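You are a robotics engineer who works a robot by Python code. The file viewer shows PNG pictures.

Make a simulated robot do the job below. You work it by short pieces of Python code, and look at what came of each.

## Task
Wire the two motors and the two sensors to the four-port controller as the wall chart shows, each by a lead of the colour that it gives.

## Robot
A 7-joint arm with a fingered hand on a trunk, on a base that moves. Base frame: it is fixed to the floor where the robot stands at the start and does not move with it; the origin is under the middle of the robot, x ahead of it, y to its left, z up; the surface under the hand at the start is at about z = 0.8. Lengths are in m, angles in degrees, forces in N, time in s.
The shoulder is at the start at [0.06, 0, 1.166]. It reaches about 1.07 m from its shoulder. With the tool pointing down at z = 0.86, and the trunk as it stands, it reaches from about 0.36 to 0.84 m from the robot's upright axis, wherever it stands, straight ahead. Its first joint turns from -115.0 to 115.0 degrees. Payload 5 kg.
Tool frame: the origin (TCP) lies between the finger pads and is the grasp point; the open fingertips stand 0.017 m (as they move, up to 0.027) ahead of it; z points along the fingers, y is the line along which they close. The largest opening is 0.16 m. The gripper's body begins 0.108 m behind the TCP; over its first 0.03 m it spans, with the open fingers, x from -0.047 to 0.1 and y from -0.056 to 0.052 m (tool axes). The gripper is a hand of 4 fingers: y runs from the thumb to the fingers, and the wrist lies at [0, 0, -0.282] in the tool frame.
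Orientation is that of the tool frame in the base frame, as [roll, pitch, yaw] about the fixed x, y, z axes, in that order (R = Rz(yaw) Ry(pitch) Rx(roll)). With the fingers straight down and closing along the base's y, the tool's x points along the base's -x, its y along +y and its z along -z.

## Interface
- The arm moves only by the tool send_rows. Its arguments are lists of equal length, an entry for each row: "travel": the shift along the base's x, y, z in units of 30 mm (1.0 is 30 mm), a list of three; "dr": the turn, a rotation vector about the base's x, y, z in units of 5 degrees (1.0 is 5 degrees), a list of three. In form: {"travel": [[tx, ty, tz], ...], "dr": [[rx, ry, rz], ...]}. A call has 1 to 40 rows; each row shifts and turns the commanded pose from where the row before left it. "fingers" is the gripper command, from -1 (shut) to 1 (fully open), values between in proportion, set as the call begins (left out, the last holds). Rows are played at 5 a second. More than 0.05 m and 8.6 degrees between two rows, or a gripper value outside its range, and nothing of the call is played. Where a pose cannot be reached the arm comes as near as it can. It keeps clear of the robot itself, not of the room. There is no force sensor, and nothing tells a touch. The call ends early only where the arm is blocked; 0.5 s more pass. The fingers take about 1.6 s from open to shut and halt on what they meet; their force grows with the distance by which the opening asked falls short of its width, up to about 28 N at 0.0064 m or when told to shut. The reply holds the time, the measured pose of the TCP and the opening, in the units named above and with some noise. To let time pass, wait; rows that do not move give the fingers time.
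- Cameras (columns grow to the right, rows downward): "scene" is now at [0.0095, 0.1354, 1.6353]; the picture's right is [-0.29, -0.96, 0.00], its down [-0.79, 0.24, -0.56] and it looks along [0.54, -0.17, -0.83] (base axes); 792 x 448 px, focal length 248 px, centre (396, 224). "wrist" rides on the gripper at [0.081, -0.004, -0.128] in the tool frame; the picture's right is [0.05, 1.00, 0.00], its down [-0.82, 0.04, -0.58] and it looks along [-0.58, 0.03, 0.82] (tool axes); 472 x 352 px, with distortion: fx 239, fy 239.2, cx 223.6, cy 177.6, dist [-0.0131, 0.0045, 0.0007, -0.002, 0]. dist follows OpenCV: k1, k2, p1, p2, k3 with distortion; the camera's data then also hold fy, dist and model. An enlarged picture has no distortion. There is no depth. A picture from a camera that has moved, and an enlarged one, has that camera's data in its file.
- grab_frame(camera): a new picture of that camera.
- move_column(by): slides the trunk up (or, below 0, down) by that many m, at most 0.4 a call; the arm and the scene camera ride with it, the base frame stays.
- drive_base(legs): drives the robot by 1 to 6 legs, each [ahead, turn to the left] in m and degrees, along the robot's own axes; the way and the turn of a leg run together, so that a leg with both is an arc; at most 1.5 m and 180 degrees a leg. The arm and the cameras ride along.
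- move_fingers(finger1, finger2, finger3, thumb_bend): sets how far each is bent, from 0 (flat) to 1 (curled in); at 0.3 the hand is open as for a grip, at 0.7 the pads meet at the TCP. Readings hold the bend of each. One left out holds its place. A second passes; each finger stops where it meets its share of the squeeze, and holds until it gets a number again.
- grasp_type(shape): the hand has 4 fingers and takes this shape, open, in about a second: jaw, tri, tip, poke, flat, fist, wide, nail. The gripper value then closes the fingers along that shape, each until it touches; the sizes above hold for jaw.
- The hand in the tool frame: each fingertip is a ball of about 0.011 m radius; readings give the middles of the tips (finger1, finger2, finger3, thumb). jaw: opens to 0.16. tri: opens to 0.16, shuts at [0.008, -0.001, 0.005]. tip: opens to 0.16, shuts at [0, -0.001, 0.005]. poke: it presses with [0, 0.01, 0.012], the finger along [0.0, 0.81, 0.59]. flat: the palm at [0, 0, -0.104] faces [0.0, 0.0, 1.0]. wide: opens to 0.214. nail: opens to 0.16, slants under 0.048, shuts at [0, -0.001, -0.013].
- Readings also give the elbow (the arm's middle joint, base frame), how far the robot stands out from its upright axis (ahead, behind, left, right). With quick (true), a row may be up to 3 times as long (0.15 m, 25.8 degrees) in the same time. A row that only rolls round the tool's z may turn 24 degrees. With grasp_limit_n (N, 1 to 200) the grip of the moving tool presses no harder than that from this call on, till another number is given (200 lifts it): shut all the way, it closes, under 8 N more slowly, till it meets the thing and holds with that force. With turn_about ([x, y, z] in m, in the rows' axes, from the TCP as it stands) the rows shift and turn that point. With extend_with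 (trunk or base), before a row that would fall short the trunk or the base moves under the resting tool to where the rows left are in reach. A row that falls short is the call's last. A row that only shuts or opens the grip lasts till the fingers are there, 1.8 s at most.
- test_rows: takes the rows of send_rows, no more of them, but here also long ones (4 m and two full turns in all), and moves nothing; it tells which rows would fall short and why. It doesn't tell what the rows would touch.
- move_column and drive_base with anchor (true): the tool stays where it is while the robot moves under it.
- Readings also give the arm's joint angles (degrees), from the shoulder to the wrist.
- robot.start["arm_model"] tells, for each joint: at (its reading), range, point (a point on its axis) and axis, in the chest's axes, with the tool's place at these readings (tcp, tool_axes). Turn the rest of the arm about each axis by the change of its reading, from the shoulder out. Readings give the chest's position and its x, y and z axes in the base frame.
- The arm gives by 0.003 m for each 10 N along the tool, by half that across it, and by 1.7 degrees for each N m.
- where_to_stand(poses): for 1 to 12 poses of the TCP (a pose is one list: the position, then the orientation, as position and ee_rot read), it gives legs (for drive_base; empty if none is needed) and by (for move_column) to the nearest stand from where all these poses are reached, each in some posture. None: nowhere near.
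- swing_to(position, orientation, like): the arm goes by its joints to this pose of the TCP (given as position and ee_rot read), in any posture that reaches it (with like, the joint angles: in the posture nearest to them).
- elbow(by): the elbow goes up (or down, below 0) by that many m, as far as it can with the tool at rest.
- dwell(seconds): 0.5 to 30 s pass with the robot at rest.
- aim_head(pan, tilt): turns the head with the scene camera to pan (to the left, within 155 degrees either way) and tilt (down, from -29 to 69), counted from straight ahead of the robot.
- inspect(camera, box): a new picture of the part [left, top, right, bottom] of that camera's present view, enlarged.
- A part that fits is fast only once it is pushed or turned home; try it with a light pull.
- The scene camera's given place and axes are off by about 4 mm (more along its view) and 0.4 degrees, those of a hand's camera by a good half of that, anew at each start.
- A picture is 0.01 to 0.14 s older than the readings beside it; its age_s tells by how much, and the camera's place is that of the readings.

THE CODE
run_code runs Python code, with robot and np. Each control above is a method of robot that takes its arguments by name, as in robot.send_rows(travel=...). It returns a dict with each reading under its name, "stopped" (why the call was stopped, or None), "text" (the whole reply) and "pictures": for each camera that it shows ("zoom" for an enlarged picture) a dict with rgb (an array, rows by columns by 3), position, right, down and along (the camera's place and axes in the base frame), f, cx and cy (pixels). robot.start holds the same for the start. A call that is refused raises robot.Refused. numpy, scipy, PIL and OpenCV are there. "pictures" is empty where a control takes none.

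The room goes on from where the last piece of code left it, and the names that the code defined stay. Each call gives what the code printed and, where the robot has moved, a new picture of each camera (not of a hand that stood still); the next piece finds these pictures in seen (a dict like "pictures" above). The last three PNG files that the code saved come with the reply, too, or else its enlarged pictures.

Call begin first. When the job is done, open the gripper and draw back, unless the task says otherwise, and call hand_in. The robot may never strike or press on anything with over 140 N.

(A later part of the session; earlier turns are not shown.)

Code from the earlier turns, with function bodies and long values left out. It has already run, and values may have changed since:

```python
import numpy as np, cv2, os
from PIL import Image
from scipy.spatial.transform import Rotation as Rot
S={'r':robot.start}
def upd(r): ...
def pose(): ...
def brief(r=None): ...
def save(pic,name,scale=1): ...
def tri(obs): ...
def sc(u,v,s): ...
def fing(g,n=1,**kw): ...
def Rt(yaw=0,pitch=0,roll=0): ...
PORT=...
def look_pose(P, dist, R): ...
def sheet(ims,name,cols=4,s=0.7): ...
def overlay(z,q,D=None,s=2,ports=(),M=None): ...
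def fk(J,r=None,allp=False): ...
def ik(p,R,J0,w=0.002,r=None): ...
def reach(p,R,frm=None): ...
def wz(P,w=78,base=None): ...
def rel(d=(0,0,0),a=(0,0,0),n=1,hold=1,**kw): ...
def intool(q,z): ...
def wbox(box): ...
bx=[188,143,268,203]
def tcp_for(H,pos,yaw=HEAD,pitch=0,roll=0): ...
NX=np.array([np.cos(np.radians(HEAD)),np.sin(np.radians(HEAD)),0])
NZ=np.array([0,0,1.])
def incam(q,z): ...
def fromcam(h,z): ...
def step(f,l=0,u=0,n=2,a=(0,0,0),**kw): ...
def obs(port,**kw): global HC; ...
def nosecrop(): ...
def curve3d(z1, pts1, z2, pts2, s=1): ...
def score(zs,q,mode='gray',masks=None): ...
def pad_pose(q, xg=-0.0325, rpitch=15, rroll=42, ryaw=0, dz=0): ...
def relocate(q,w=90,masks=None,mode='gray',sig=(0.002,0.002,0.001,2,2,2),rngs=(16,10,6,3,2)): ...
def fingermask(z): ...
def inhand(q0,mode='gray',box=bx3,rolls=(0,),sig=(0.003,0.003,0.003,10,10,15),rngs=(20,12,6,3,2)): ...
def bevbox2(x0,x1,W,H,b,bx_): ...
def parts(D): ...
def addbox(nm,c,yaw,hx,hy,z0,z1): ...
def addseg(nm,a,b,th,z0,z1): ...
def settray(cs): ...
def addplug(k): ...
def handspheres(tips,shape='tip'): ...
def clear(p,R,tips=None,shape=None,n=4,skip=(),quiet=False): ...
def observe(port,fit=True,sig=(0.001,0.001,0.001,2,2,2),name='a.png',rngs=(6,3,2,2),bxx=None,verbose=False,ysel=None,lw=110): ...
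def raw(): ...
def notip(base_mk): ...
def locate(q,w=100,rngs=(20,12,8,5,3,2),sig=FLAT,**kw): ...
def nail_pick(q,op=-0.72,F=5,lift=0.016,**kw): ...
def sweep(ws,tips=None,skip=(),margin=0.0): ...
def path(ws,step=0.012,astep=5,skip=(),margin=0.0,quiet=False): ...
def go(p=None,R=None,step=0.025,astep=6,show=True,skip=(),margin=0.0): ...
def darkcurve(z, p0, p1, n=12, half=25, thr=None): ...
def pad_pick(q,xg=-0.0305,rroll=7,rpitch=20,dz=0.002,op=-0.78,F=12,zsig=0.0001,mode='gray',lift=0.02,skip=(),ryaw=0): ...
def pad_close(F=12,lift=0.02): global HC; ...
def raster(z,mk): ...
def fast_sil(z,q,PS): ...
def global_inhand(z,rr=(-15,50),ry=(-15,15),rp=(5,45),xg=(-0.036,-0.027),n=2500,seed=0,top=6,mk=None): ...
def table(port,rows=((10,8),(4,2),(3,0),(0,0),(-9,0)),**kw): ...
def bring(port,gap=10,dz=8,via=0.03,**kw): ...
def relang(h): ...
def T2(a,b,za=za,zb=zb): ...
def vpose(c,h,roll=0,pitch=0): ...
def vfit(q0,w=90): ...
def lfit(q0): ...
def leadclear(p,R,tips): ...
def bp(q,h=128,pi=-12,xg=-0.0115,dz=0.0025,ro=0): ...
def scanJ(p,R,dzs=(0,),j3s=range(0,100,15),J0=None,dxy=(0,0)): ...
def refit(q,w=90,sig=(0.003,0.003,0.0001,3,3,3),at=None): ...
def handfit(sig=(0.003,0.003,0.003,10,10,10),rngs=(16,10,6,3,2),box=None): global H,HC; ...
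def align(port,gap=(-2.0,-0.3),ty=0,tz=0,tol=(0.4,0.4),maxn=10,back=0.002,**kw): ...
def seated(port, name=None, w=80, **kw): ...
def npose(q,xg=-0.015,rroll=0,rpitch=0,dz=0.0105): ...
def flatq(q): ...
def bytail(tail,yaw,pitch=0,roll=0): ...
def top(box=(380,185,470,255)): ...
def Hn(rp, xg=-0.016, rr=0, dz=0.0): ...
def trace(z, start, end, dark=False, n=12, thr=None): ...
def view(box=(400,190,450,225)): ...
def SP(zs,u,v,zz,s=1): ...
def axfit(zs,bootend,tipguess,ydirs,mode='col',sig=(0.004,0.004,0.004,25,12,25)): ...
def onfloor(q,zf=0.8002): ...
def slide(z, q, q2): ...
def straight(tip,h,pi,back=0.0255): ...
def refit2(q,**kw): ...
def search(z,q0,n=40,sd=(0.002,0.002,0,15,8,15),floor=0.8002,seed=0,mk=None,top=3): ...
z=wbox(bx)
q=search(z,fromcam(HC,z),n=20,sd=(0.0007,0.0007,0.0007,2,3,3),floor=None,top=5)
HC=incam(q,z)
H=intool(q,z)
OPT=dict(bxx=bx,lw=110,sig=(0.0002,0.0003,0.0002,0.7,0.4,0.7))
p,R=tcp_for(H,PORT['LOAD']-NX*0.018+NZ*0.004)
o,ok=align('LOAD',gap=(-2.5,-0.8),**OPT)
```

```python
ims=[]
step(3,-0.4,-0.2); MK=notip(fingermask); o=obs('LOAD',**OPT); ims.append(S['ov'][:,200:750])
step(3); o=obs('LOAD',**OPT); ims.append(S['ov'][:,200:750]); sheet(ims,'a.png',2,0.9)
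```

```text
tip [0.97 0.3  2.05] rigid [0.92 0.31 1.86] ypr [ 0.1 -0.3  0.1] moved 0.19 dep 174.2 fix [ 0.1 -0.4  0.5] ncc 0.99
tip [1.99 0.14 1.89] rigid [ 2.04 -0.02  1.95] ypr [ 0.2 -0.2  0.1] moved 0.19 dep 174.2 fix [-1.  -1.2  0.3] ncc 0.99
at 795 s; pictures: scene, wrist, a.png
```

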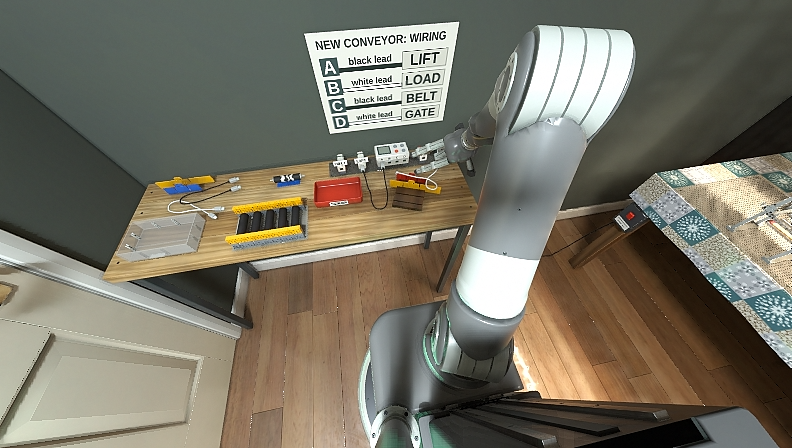

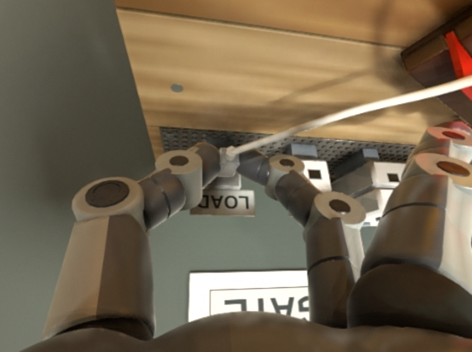

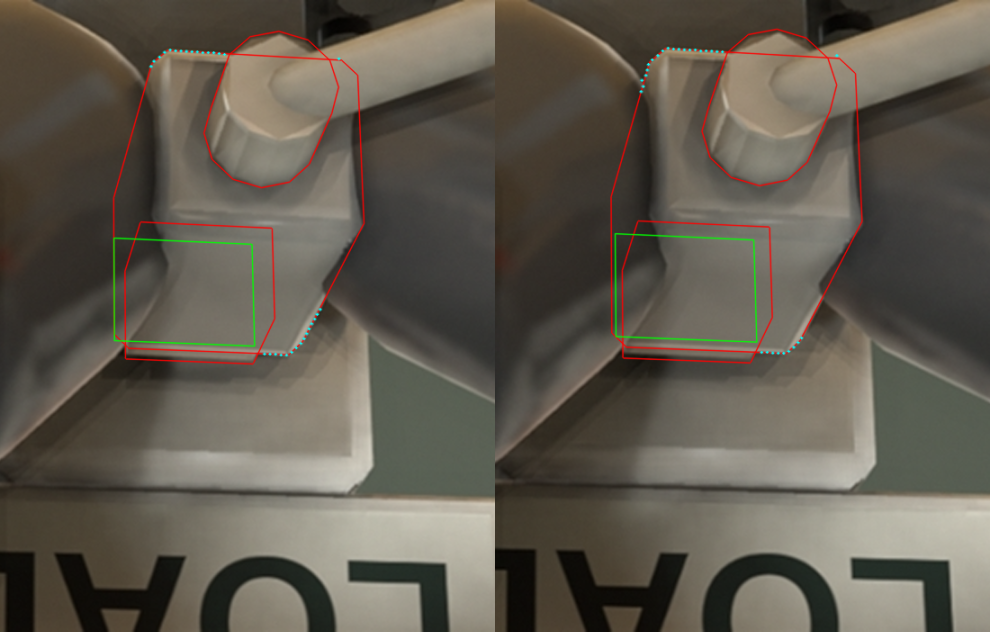

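```python
step(-5,0,-1.5); MK=fingermask
o,ok=align('LOAD',gap=(-0.9,0.9),tz=-0.4,ty=0.1,**OPT); print(ok); Image.fromarray(S['ov']).save('a.png'); brief()
```

```text
tip [-1.76  0.02  1.23] rigid [-1.7  -0.22  1.5 ] ypr [ 0.4  0.2 -0. ] moved 0.26 dep 174.3 fix [-0.3 -0.8  0.4] ncc 0.99
tip [-0.61  0.93 -0.35] rigid [-0.6   0.98 -0.32] ypr [0.6 0.5 0.1] moved 0.07 dep 174.2 fix [ 2.1 -1.   0.5] ncc 0.99
tip [-0.52  0.6  -1.42] rigid [-0.5   0.49 -1.45] ypr [0.5 0.5 0.3] moved 0.11 dep 174.2 fix [-0.1  0.6  0.4] ncc 0.99
tip [-0.64 -0.33 -0.69] rigid [-0.6  -0.39 -0.69] ypr [1.  0.6 0.7] moved 0.01 dep 174.2 fix [ 0.4 -0.4 -0.1] ncc 0.99
tip [ 0.71  0.56 -0.01] rigid [0.71 0.52 0.01] ypr [1.1 0.9 0.5] moved 0.03 dep 174.2 fix [0.4 0.6 0.9] ncc 0.99
tip [-0.67 -0.44 -0.05] rigid [-0.61 -0.43 -0.08] ypr [1.  0.5 0.7] moved 0.04 dep 174.1 fix [-0.4 -0.1 -0. ] ncc 0.99
tip [ 0.84  0.6  -0.35] rigid [ 0.83  0.59 -0.35] ypr [1.2 0.9 0.7] moved 0.05 dep 174.1 fix [-0.4 -0.8  0.6] ncc 0.99
tip [-0.31  0.78  0.54] rigid [-0.29  0.78  0.56] ypr [1.1 0.9 0.5] moved 0.01 dep 174.1 fix [0.2 0.  0.5] ncc 0.99
tip [-0.33  0.69 -0.11] rigid [-0.31  0.73 -0.12] ypr [1.  1.  0.7] moved 0.0 dep 174.1 fix [-1.1  1.2  0.8] ncc 0.99
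tip [-1.3  -0.55 -0.76] rigid [-1.24 -0.54 -0.82] ypr [1.2 0.6 0.9] moved 0.02 dep 174.0 fix [ 0.7 -1.2 -0.2] ncc 0.99
tip [-1.11  0.57 -1.06] rigid [-1.07  0.55 -1.07] ypr [1.1 0.6 0.8] moved 0.02 dep 174.0 fix [ 0.7 -0.3  0.7] ncc 0.99
False
t 805.0 pos [0.6224, -0.4618, 0.8403] rot [177.1, 34.1, -171.5] w 0.1261 stop None J [21.5, 23.5, -1.3, 112.0, -120.6, -27.3, 22.8] elbow [0.1867, -0.3942, 1.3256]
at 805 s; pictures: scene, wrist, a.png
```

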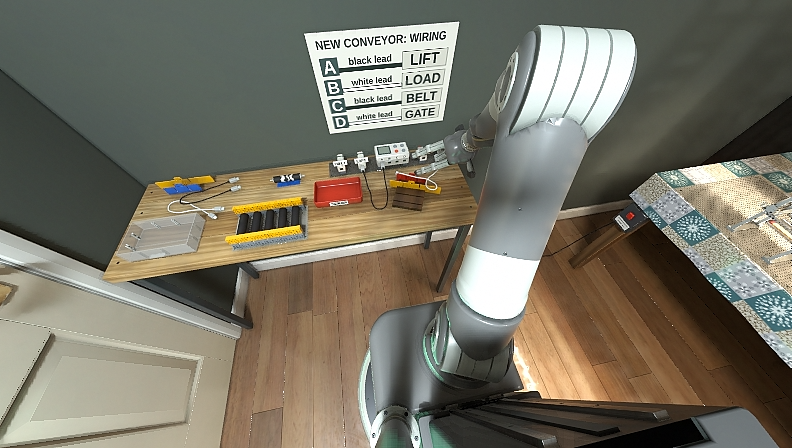

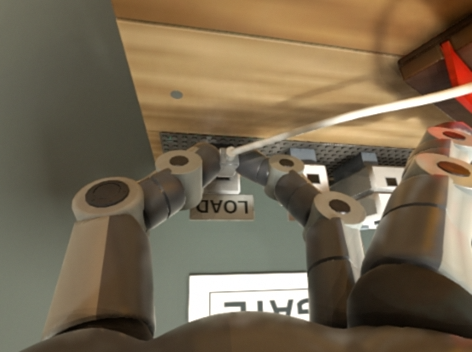

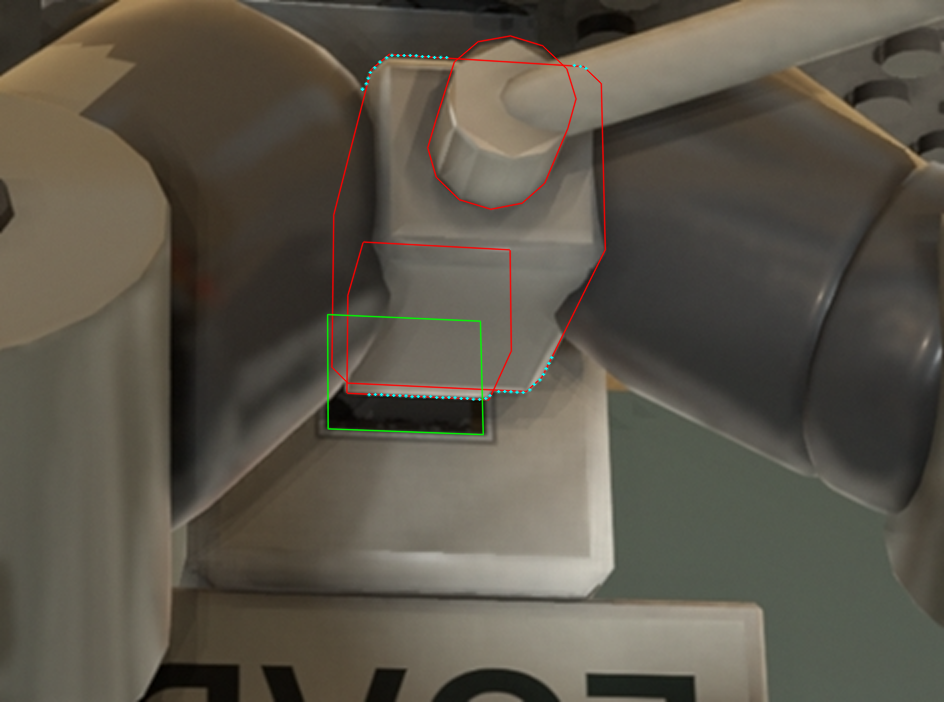

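```python
def enter(port,ty=0,tz=0,until=4.5,d=1.8,maxn=8,o=None,**kw):
    global MK
    o=obs(port,**kw) if o is None else o; stuck=0
    for i in range(maxn):
        ey,ez=ty-o[1],tz-o[2]
        f=d if (max(abs(ey),abs(ez))<1.2 or o[0]<-2.5 or o[0]>3) else (0.3 if o[0]<0 else -1.0)
        step(f,ey*0.7,ez*0.7,n=1); MK=notip(fingermask) if o[0]>0 else fingermask
        o2=obs(port,**kw); stuck=stuck+1 if (f>1 and o2[0]-o[0]<0.5) else 0; o=o2
        if o[0]>until: return o,True
        if stuck>=2: print('stuck'); return o,False
    return o,False
o,ok=enter('LOAD',ty=0.1,tz=-0.4,o=o,**OPT); print(ok); Image.fromarray(S['ov']).save('a.png')
```

```text
tip [ 1.16  0.3  -0.34] rigid [ 1.15  0.33 -0.22] ypr [1.1 1.1 0.6] moved 0.05 dep 174.0 fix [-0.3 -0.4  0.3] ncc 0.99
tip [ 2.1   0.31 -0.39] rigid [ 2.11  0.23 -0.47] ypr [1.4 1.  0.9] moved 0.07 dep 174.0 fix [ 0.7 -1.1  0.5] ncc 0.99
tip [ 3.43  0.33 -0.44] rigid [ 3.45  0.17 -0.5 ] ypr [1.6 0.8 1. ] moved 0.13 dep 174.0 fix [ 0.5 -1.1  0.5] ncc 0.99
tip [ 4.9   0.32 -0.35] rigid [ 4.95  0.11 -0.25] ypr [1.9 0.9 0.2] moved 0.2 dep 174.0 fix [ 0.6 -0.1  0.2] ncc 0.99
True
at 807 s; pictures: scene, wrist, a.png
```

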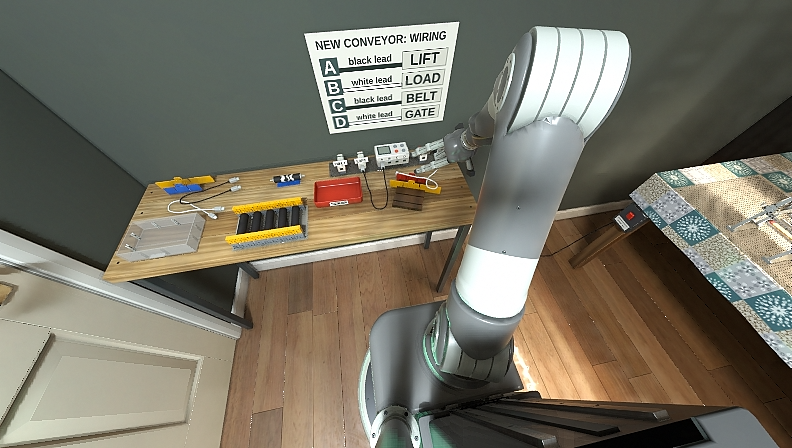

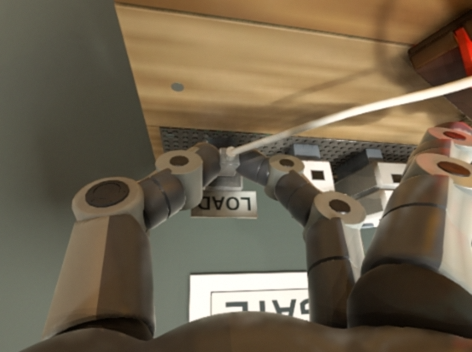

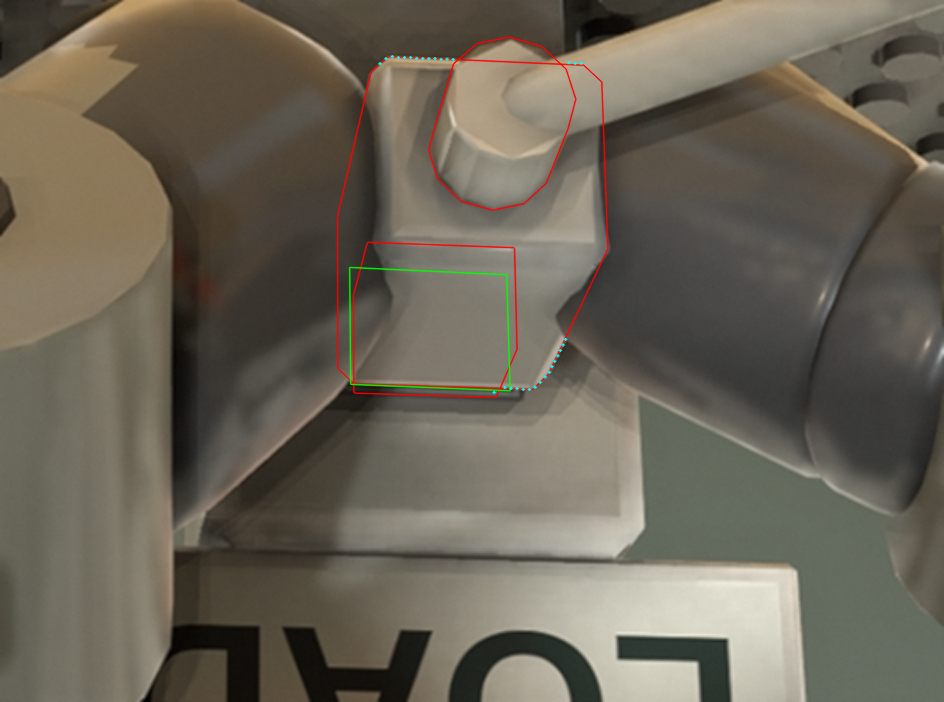

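```python
def home(port,d=2.0,maxn=7,**kw):
    o=obs(port,**kw); n0=0
    for i in range(maxn):
        step(d); o2=obs(port,**kw); n0=n0+1 if o2[0]-o[0]<0.45 else 0; o=o2
        if n0>=2: break
    return o
o=home('LOAD',**OPT); brief(); Image.fromarray(S['ov']).save('a.png'); clear(*pose())
```

```text
tip [ 4.89  0.34 -0.38] rigid [ 4.9   0.31 -0.35] ypr [ 1.9  1.  -0.1] moved 0.03 dep 174.0 fix [ 0.6 -0.1  0.2] ncc 0.99
tip [ 5.92  0.29 -0.26] rigid [ 5.94  0.25 -0.17] ypr [ 1.9  1.2 -0.5] moved 0.08 dep 174.0 fix [-0.6 -0.4 -0. ] ncc 0.99
tip [ 6.72  0.04 -0.07] rigid [6.7  0.11 0.05] ypr [ 1.8  1.4 -0.9] moved 0.09 dep 174.1 fix [-0.2 -1.8  0.2] ncc 0.99
tip [ 9.88  0.12 -0.  ] rigid [9.88 0.16 0.15] ypr [ 1.6  1.8 -1.4] moved 0.11 dep 174.1 fix [-0.2 -0.1  0.1] ncc 0.99
tip [10.89  0.55 -1.09] rigid [10.97  0.12 -1.09] ypr [ 1.6  1.5 -1.4] moved 0.44 dep 174.1 fix [-1.1  0.4  0.3] ncc 0.99
tip [11.41  0.91 -1.52] rigid [11.45  0.78 -1.52] ypr [ 1.6  1.4 -1.4] moved 0.13 dep 174.1 fix [-1.1  0.4  0.4] ncc 0.99
tip [11.71  1.04 -1.59] rigid [11.76  0.87 -1.58] ypr [ 1.8  1.4 -1.1] moved 0.17 dep 174.1 fix [ 0.7 -1.   0.8] ncc 0.99
tip [12.28  0.9  -1.74] rigid [12.33  0.74 -1.66] ypr [ 1.5  1.3 -0.9] moved 0.23 dep 174.1 fix [ 0.6 -0.   0. ] ncc 0.99
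t 811.9 pos [0.6377, -0.4637, 0.8394] rot [176.9, 33.7, -171.4] w 0.1254 stop None J [19.7, 25.3, -2.9, 108.9, -122.3, -28.8, 26.2] elbow [0.1944, -0.3928, 1.3212]
[(-1.1, 'LOAD', 'thumb0'), (2.5, 'ctrl', 'f3_0'), (5.7, 'LOADlab', 'thumb0'), (10.0, 'GATElab', 'f3_0')]
at 812 s; pictures: scene, wrist, a.png
```

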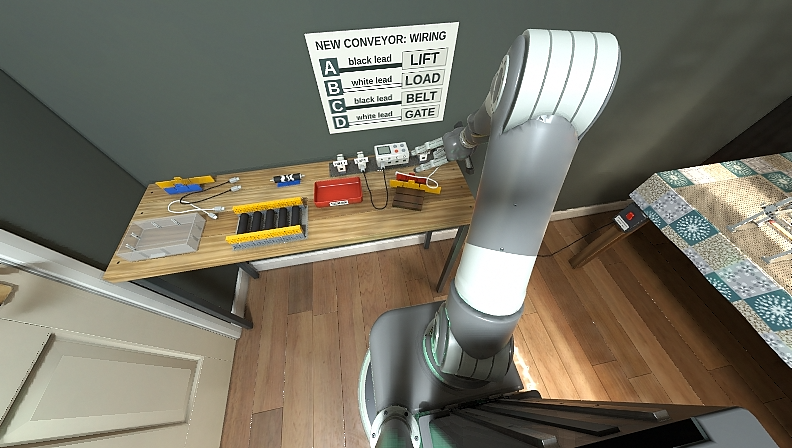

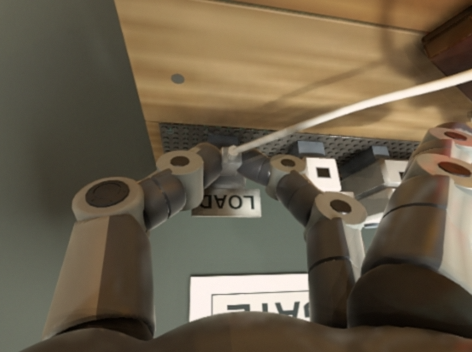

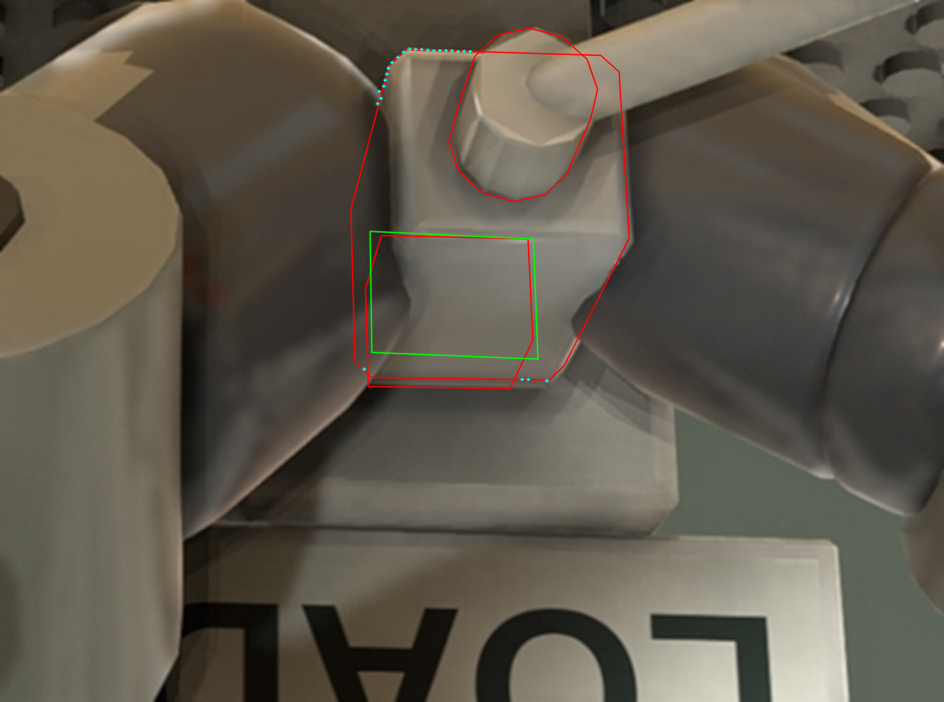

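```python
step(-6,n=3); ims=[seated('LOAD',**OPT)]
fing(-1,1,grasp_limit_n=4); upd(robot.move_fingers(finger1=0,finger3=0)); ims.append(seated('LOAD',**OPT))
for d in (-3,-3,-2):
    step(d); ims.append(seated('LOAD',**OPT))
sheet(ims,'a.png',3,0.9)
```

```text
LOAD depth [10.08  0.01 -0.04] score 0.87 ncc 0.99 tcp -14.7
g -1 w 0.0117 bend [0.08, 0.67, 0.09, 0.68] tips [[0.0291, 0.1162, -0.0082], [0.0, 0.0172, 0.0053], [-0.0311, 0.115, -0.0062], [-0.0001, -0.0149, 0.0026]]
LOAD depth [ 9.85  0.01 -0.03] score 0.75 ncc 0.99 tcp -13.3
LOAD depth [ 9.78  0.16 -0.05] score 0.72 ncc 0.99 tcp -14.7
LOAD depth [ 9.84  0.07 -0.06] score 0.74 ncc 0.99 tcp -16.4
LOAD depth [9.49 0.14 0.05] score 0.85 ncc 0.99 tcp -16.6
at 817 s; pictures: scene, wrist, a.png
```

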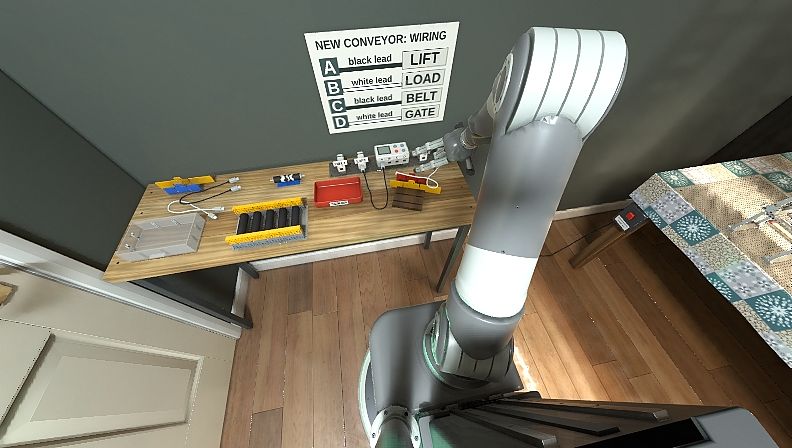

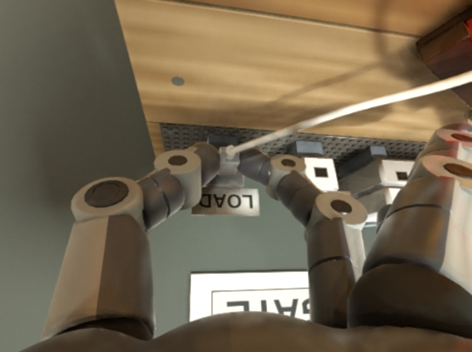

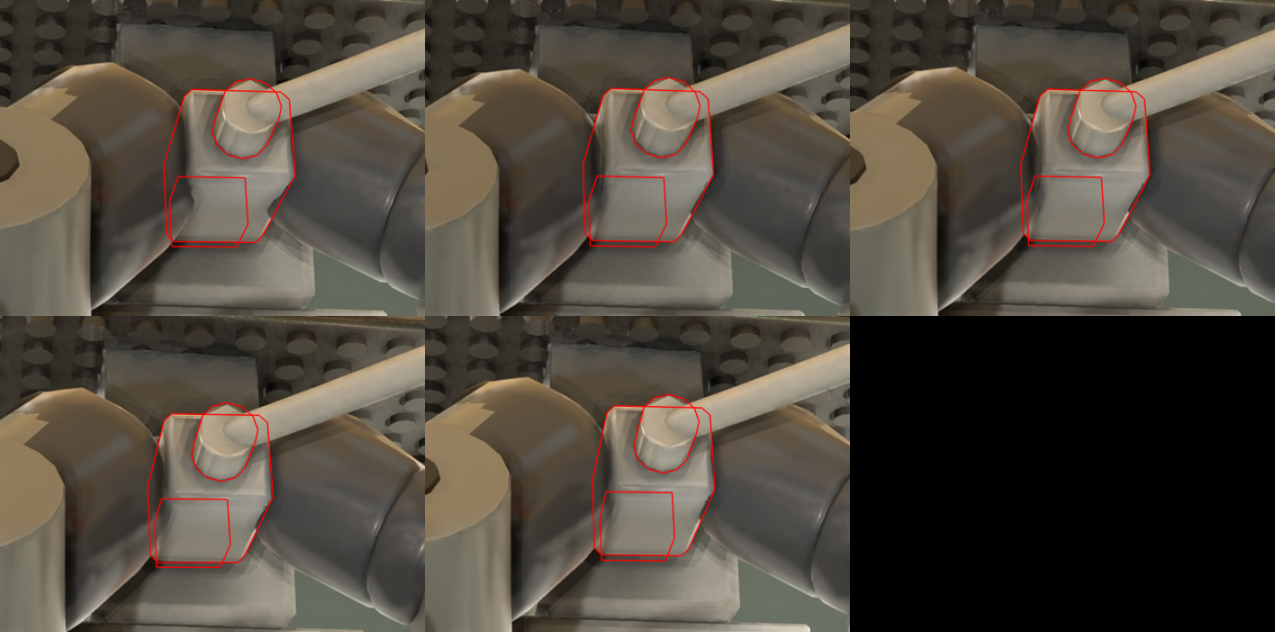

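```python
step(-2.5); ims=[seated('LOAD',**OPT)]
step(1); fing(-0.72,2); p,R=pose(); rel(-R[:,2]*0.012+NZ*0.025,n=4); addplug('LOAD'); ims.append(seated('LOAD',**OPT)); sheet(ims,'a.png',2,1.2)
rel([0,0,0.05],n=4); brief()
print(reach(np.array([0.55,-0.33,0.93]),Rt(10,0,5)))
```

```text
LOAD depth [9.59 0.03 0.  ] score 0.87 ncc 0.99 tcp -21.0
g -0.72 w 0.0237 bend [0.02, 0.65, 0.01, 0.64] tips [[0.0303, 0.1238, -0.0134], [0.0, 0.0209, 0.0057], [-0.0301, 0.1249, -0.0151], [-0.0002, -0.0235, 0.0044]]
LOAD depth [9.18 0.26 0.15] score 0.53 ncc 0.9 tcp -27.5
t 822.5 pos [0.6221, -0.4636, 0.9266] rot [177.1, 34.0, -171.4] w 0.0238 stop None J [15.4, 16.5, -8.9, 107.7, -129.5, -38.4, 40.1] elbow [0.1447, -0.3715, 1.349]
every row is in reach
fingertips at the last pose, as now bent (base frame): [[0.501, -0.214, 0.955], [0.548, -0.309, 0.925], [0.56, -0.204, 0.956], [0.556, -0.353, 0.923]]
at 823 s; pictures: scene, wrist, a.png
```

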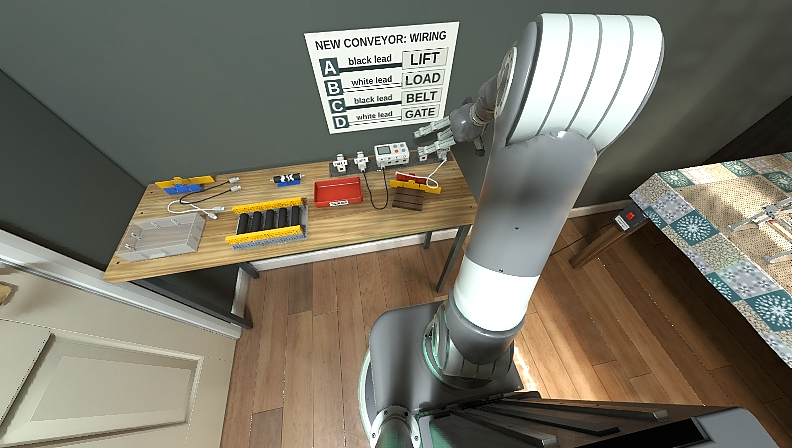

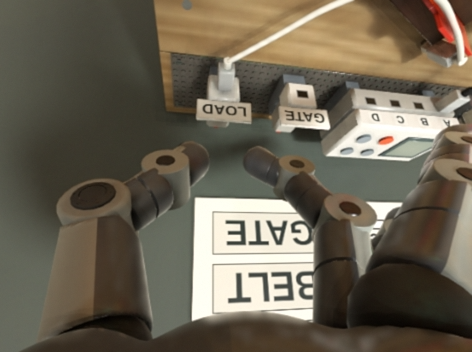

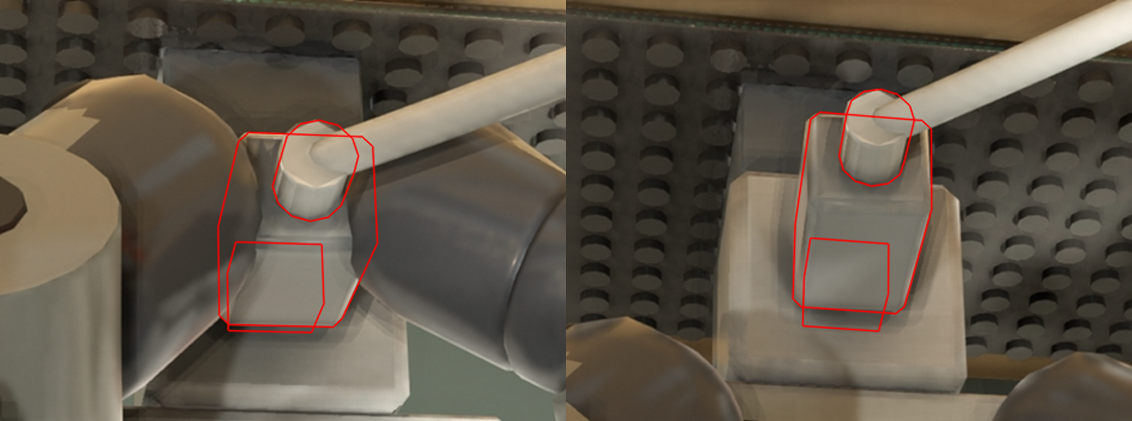

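```python
go(np.array([0.56,-0.44,1.0]),Rt(5,20,0),step=0.02,astep=4)
pT,RT=np.array([0.52,-0.36,1.0]),Rt(5,0,0); JT,e=ik(pT,RT,np.array([40,35,60,100,-65,80,-75.])); print(JT.round(0),e)
J0=np.array(S['r']['joint angles'])
for t in np.linspace(0,1,9):
    P,Rr,pts=fk(J0*(1-t)+JT*t,allp=True); print(P.round(3),pts[3].round(2),pts[5].round(2),end=' '); clear(P,Rr,n=2)
```

```text
t 824.0 pos [0.5626, -0.4413, 1.0017] rot [179.9, 20.2, -175.2] w 0.0238 stop None J [2.6, 8.3, -16.1, 102.1, -152.1, -60.2, 80.4] elbow [0.0977, -0.3408, 1.3649]
[  59.   28.   71.   93.  -55.   95. -104.] 5.200697156604027e-05
[ 0.561 -0.441  1.001] [ 0.1  -0.34  1.36] [ 0.46 -0.45  1.27] [(136.9, 'LOADlab', 'thumbnail'), (138.7, 'GATElab', 'f2nail')]
[ 0.659 -0.386  1.033] [ 0.11 -0.35  1.36] [ 0.48 -0.43  1.25] [(73.5, 'wall', 'thumb0'), (145.4, 'GATElab', 'thumb0')]
[ 0.731 -0.371  1.078] [ 0.13 -0.36  1.35] [ 0.5  -0.41  1.24] [(-2.5, 'wall', 'thumbnail'), (172.7, 'ctrl', 'f1_0')]
[ 0.772 -0.395  1.112] [ 0.14 -0.37  1.35] [ 0.51 -0.39  1.23] [(-38.9, 'wall', 'thumbnail'), (193.2, 'ctrl', 'f1_0')]
[ 0.778 -0.44   1.116] [ 0.15 -0.39  1.34] [ 0.52 -0.38  1.22] [(-59.3, 'wall', 'f3_0'), (194.2, 'ctrl', 'f1_0')]
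[ 0.749 -0.477  1.086] [ 0.15 -0.41  1.34] [ 0.53 -0.37  1.23] [(-51.1, 'wall', 'f3_0'), (161.5, 'ctrl', 'f1_0')]
[ 0.69  -0.481  1.037] [ 0.15 -0.43  1.33] [ 0.53 -0.36  1.24] [(-1.6, 'wall', 'f3_0'), (111.7, 'GATElab', 'f1_0')]
[ 0.61  -0.439  0.998] [ 0.15 -0.45  1.33] [ 0.53 -0.36  1.25] [(83.2, 'wall', 'f3_0'), (98.8, 'ctrl', 'f1_0')]
[ 0.52 -0.36  1.  ] [ 0.14 -0.47  1.32] [ 0.52 -0.36  1.28] [(135.4, 'yeltab', 'f2nail'), (137.0, 'redtab', 'f2nail')]
at 824 s; pictures: scene, wrist
```

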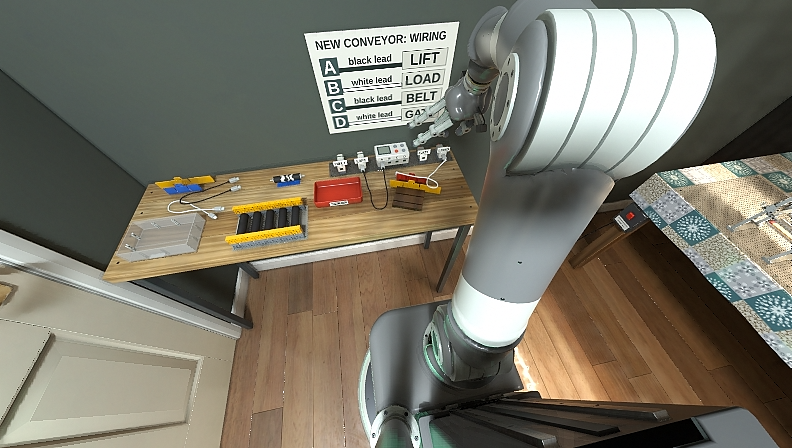

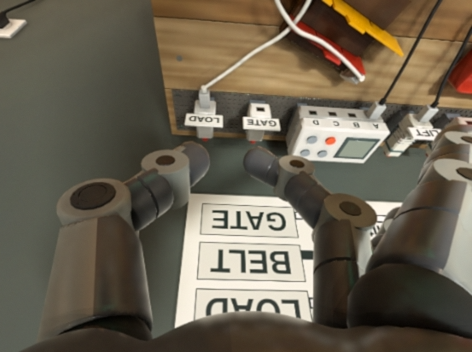

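```python
Ja=np.array([8,-4,-10,128,-135,-15,48.]); Pa,Ra=fk(Ja); print(Pa,Rot.from_matrix(Ra).as_euler('xyz',degrees=True)); clear(Pa,Ra)
Jb=np.array([25,-2,18,128,-80,18,-25.]); Pb,Rb=fk(Jb); print(Pb,Rot.from_matrix(Rb).as_euler('xyz',degrees=True))
for t in np.linspace(0,1,5):
    P,Rr,pts=fk(Ja*(1-t)+Jb*t,allp=True); print(P.round(3),pts[3].round(2),pts[5].round(2),end=' '); clear(P,Rr,n=2)
print(reach(Pa,Ra))
```

```text
[ 0.5564 -0.4382  0.9948] [175.9631  46.7188 171.8804]
[(131.4, 'yeltab', 'f1_0'), (132.0, 'redtab', 'f1_0'), (134.4, 'GATElab', 'f2nail'), (136.0, 'LOADlab', 'f2nail')]
[ 0.5724 -0.4465  1.    ] [-158.1013   48.1365 -175.4815]
[ 0.556 -0.438  0.995] [ 0.01 -0.34  1.37] [ 0.35 -0.43  1.19] [(131.4, 'yeltab', 'f1_0'), (132.0, 'redtab', 'f1_0')]
[ 0.579 -0.434  1.013] [ 0.02 -0.34  1.37] [ 0.36 -0.41  1.18] [(136.5, 'wall', 'f3_0'), (138.5, 'GATElab', 'f2nail')]
[ 0.59  -0.438  1.021] [ 0.02 -0.34  1.37] [ 0.36 -0.39  1.18] [(122.8, 'wall', 'f3_0'), (128.9, 'ctrl', 'f1_0')]
[ 0.587 -0.444  1.017] [ 0.03 -0.33  1.37] [ 0.37 -0.37  1.18] [(115.3, 'ctrl', 'f1_0'), (118.9, 'wall', 'f3_0')]
[ 0.572 -0.446  1.   ] [ 0.03 -0.33  1.37] [ 0.37 -0.36  1.17] [(98.2, 'redtab', 'f1_0'), (102.6, 'ctrl', 'f1_0')]
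every row is in reach
fingertips at the last pose, as now bent (base frame): [[0.535, -0.309, 0.987], [0.562, -0.416, 0.99], [0.576, -0.315, 1.031], [0.556, -0.461, 0.989]]
at 824 s; pictures: scene, wrist
```

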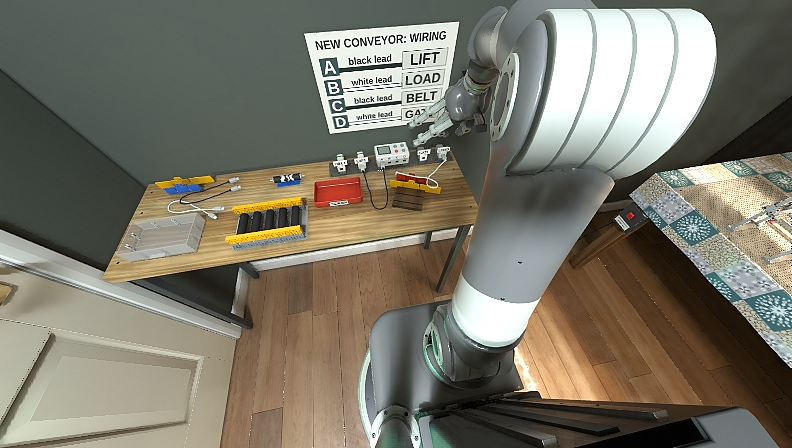

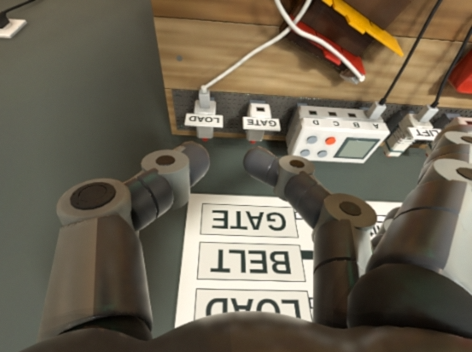

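```python
go(Pa,Ra,step=0.02,astep=4); J0=np.array(S['r']['joint angles'])
m=min(clear(*fk(J0*(1-t)+Jb*t),quiet=True) for t in np.linspace(0,1,9)); print('min clearance',m)
if m>70:
    upd(robot.swing_to(position=Pb.tolist(),orientation=Rot.from_matrix(Rb).as_euler('xyz',degrees=True).tolist(),like=Jb.tolist())); brief()
```

```text
t 825.9 pos [0.5543, -0.4364, 0.9925] rot [176.4, 46.6, 172.2] w 0.0238 stop None J [-0.6, -4.3, -18.1, 128.6, -137.9, -14.0, 49.8] elbow [0.0138, -0.3433, 1.3737]
min clearance 98.5
t 828.5 pos [0.5733, -0.4464, 1.0] rot [-158.4, 48.3, -175.8] w 0.0238 stop None J [8.2, -2.2, 1.3, 128.2, -81.1, 18.4, -24.2] elbow [0.0297, -0.3348, 1.3753]
at 829 s; pictures: scene, wrist
```

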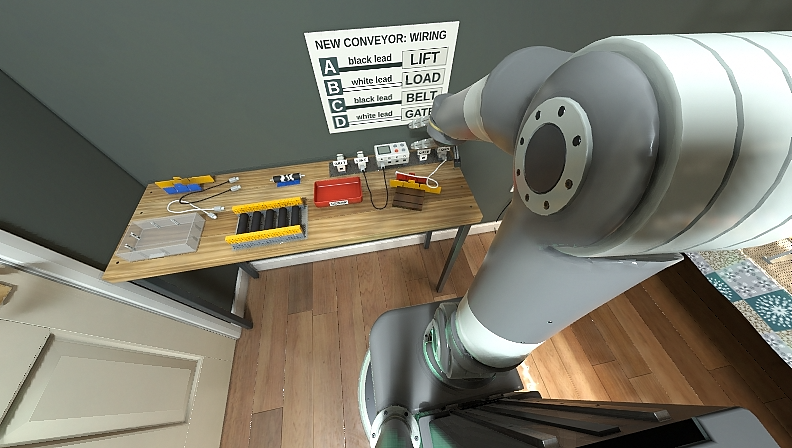

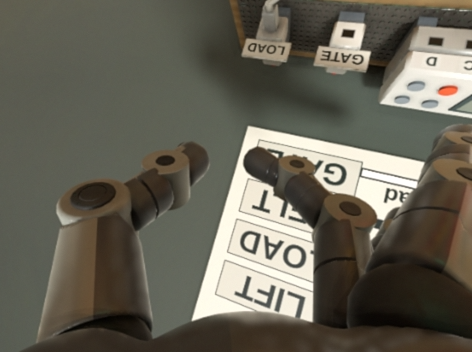

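```python
go(np.array([0.57,-0.36,0.98]),Rt(0,10,0),step=0.02,astep=4); fing(0,1)
Pq=np.array([0.575,-0.275,0.82])
Rl=Rt(0,-5,5); go(look_pose(Pq,0.245,Rl)+[0.01,0.02,0],Rl); rel(); z1=wz(Pq,110)
go(pose()[0]+[0.0,-0.04,0.0],Rl); rel(); z2=wz(Pq,110)
sheet([z1['rgb'],z2['rgb']],'a.png',2,1.3)
```

```text
t 831.3 pos [0.5682, -0.3598, 0.9792] rot [-179.9, 9.6, -179.8] w 0.0238 stop None J [7.8, 14.3, 2.1, 95.2, -20.0, 71.6, -112.8] elbow [0.1369, -0.3414, 1.3515]
g 0 w 0.0789 bend [0.01, 0.5, 0.01, 0.5] tips [[0.0291, 0.1248, -0.0149], [0.0002, 0.0503, 0.0062], [-0.0301, 0.1249, -0.0151], [0.0, -0.0514, 0.004]]
t 833.9 pos [0.5331, -0.2654, 0.896] rot [175.3, -5.0, 179.9] w 0.0793 stop None J [2.8, 23.3, 5.6, 94.7, -19.1, 78.7, -107.9] elbow [0.1927, -0.3266, 1.3263]
t 835.3 pos [0.5337, -0.3037, 0.8974] rot [174.7, -4.9, -179.9] w 0.0793 stop None J [6.5, 22.9, 4.9, 95.2, -18.6, 78.9, -112.8] elbow [0.1924, -0.3443, 1.3256]
at 836 s; pictures: scene, wrist, a.png
```

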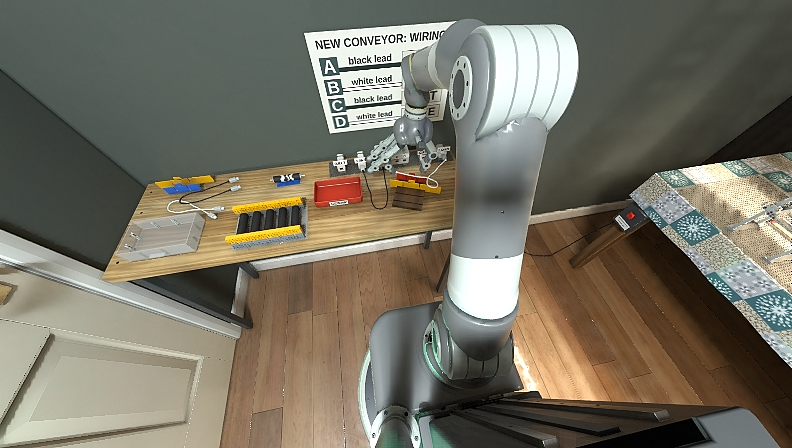

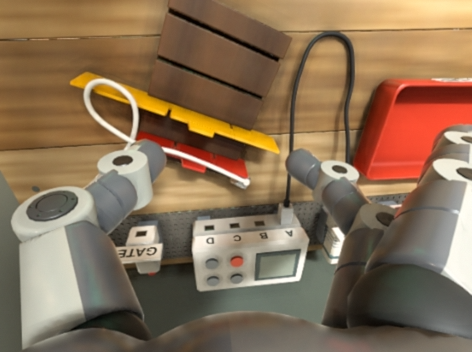

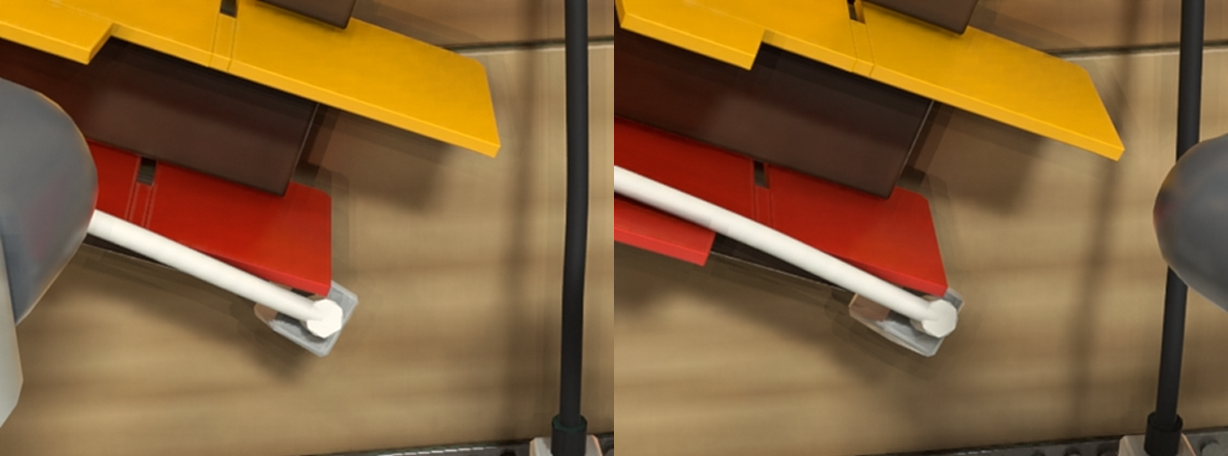

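```python
fing(1,1)
Pq=np.array([0.545,-0.365,0.84]); Rl=Rt(0,-15,0)
go(look_pose(Pq,0.27,Rl)+[0.0,0.03,0],Rl); rel(); z1=wz(Pq,200)
go(pose()[0]+[0.0,-0.06,0.0],Rl); rel(); z2=wz(Pq,200)
save(z1,'a.png',2); save(z2,'b.png',2)
```

```text
g 1 w 0.1596 bend [0.01, 0.3, 0.01, 0.3] tips [[0.0291, 0.1248, -0.0149], [-0.001, 0.0912, 0.0064], [-0.0301, 0.1249, -0.0151], [0.0002, -0.0928, 0.0043]]
t 838.3 pos [0.4946, -0.3386, 0.9465] rot [-180.0, -15.0, -179.9] w 0.16 stop None J [6.0, 22.4, 3.2, 89.4, -32.2, 100.2, -120.6] elbow [0.1846, -0.342, 1.3289]
t 839.8 pos [0.4932, -0.4004, 0.9479] rot [179.9, -15.1, -179.9] w 0.16 stop None J [10.9, 22.7, 1.3, 88.7, -33.2, 100.5, -127.2] elbow [0.188, -0.3563, 1.3258]
at 840 s; pictures: scene, wrist, a.png, b.png
```

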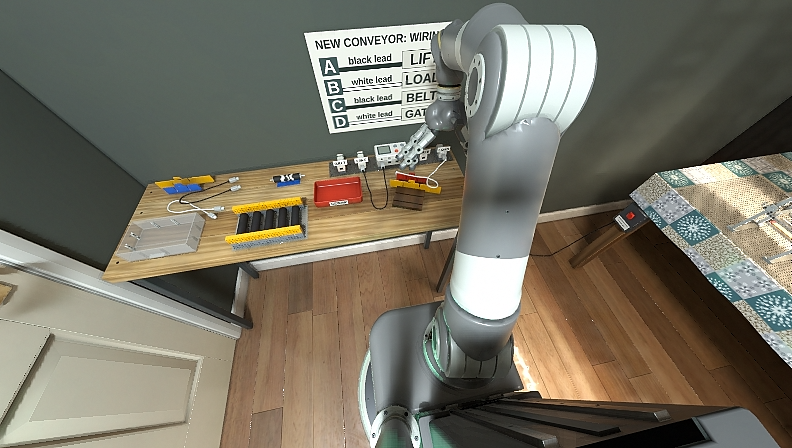

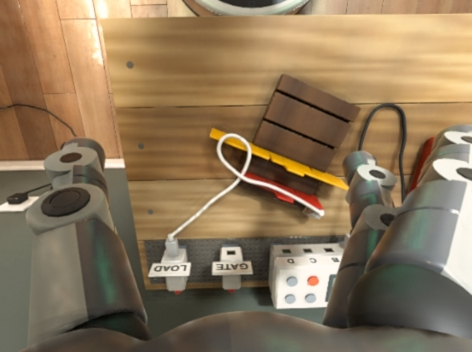

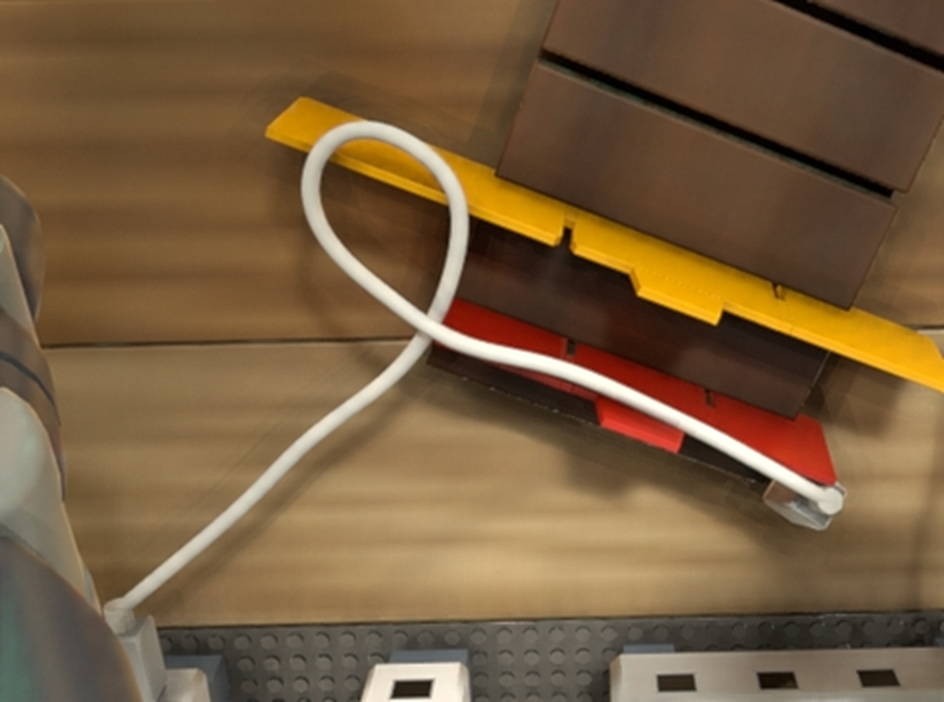

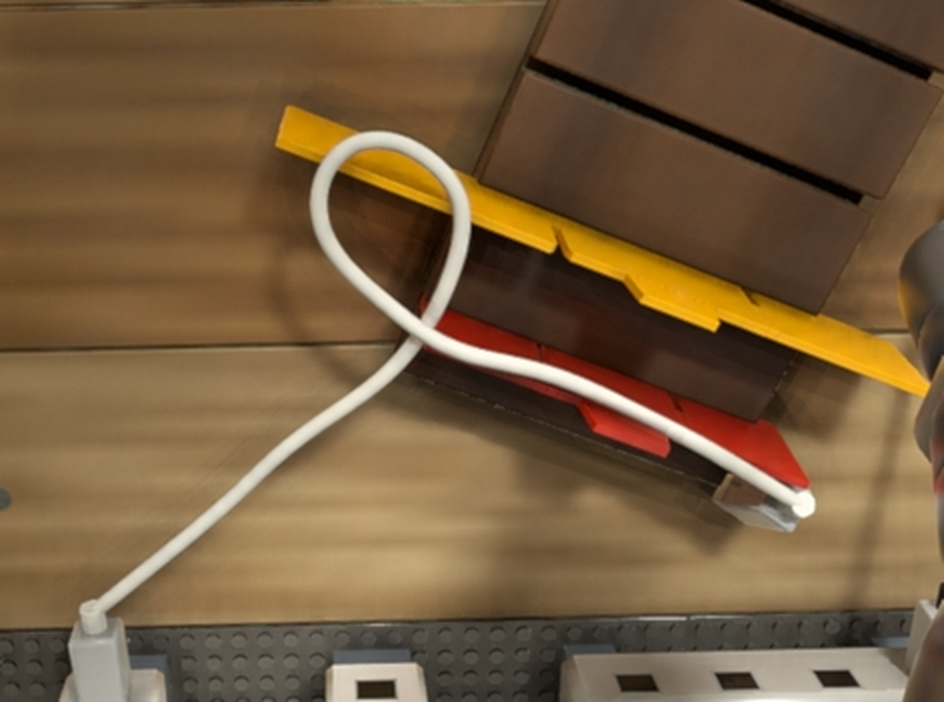

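```python
Rl=Rt(0,-12,0); go(pose()[0]+[0.075,0.03,0.0],Rl); rel(); z3=wz(Pq,200); save(z3,'a.png',2)
s=2
print('boot',tri([(z1,*sc(830,500,2)),(z2,*sc(803,503,2))]))
print('red left top',tri([(z1,*sc(835,483,2)),(z2,*sc(808,485,2))]),'yellow right top',tri([(z1,*sc(266,135,2)),(z2,*sc(277,146,2))]))
loop1=[(460,260),(455,185),(410,142),(360,129),(318,160),(312,205),(340,255),(385,295),(425,325),(470,347)]; loop2=[(440,300),(458,255),(460,200),(430,157),(380,140),(335,160),(318,205),(335,255),(380,300),(425,333),(480,358)]
c3=curve3d(z1,loop1[:2],z2,loop2[:4],2); c4=curve3d(z1,loop1[4:9],z2,loop2[4:],2)
```

```text
t 841.7 pos [0.5676, -0.3688, 0.949] rot [179.9, -12.1, -179.9] w 0.16 stop None J [8.0, 31.5, 2.5, 74.6, -34.3, 103.9, -125.1] elbow [0.2384, -0.3531, 1.2946]
boot (array([ 0.5826, -0.274 ,  0.8383]), [0.0012810703489469684, 0.001281070348946891])
red left top (array([ 0.5782, -0.2729,  0.8368]), [0.0011172087872986, 0.0011172087872984013]) yellow right top (array([ 0.4955, -0.4148,  0.836 ]), [0.0011440785861120035, 0.00114407858611216])
[ 0.5223 -0.3702  0.8347] 0.02
[ 0.5061 -0.3724  0.8264] 0.09
[ 0.4982 -0.4014  0.8433] 0.08
[ 0.5101 -0.4047  0.8367] 0.04
[ 0.5239 -0.4     0.8295] 0.02
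[ 0.5348 -0.3898  0.826 ] 0.04
[ 0.5422 -0.3798  0.8263] 0.04
at 842 s; pictures: scene, wrist, a.png
```

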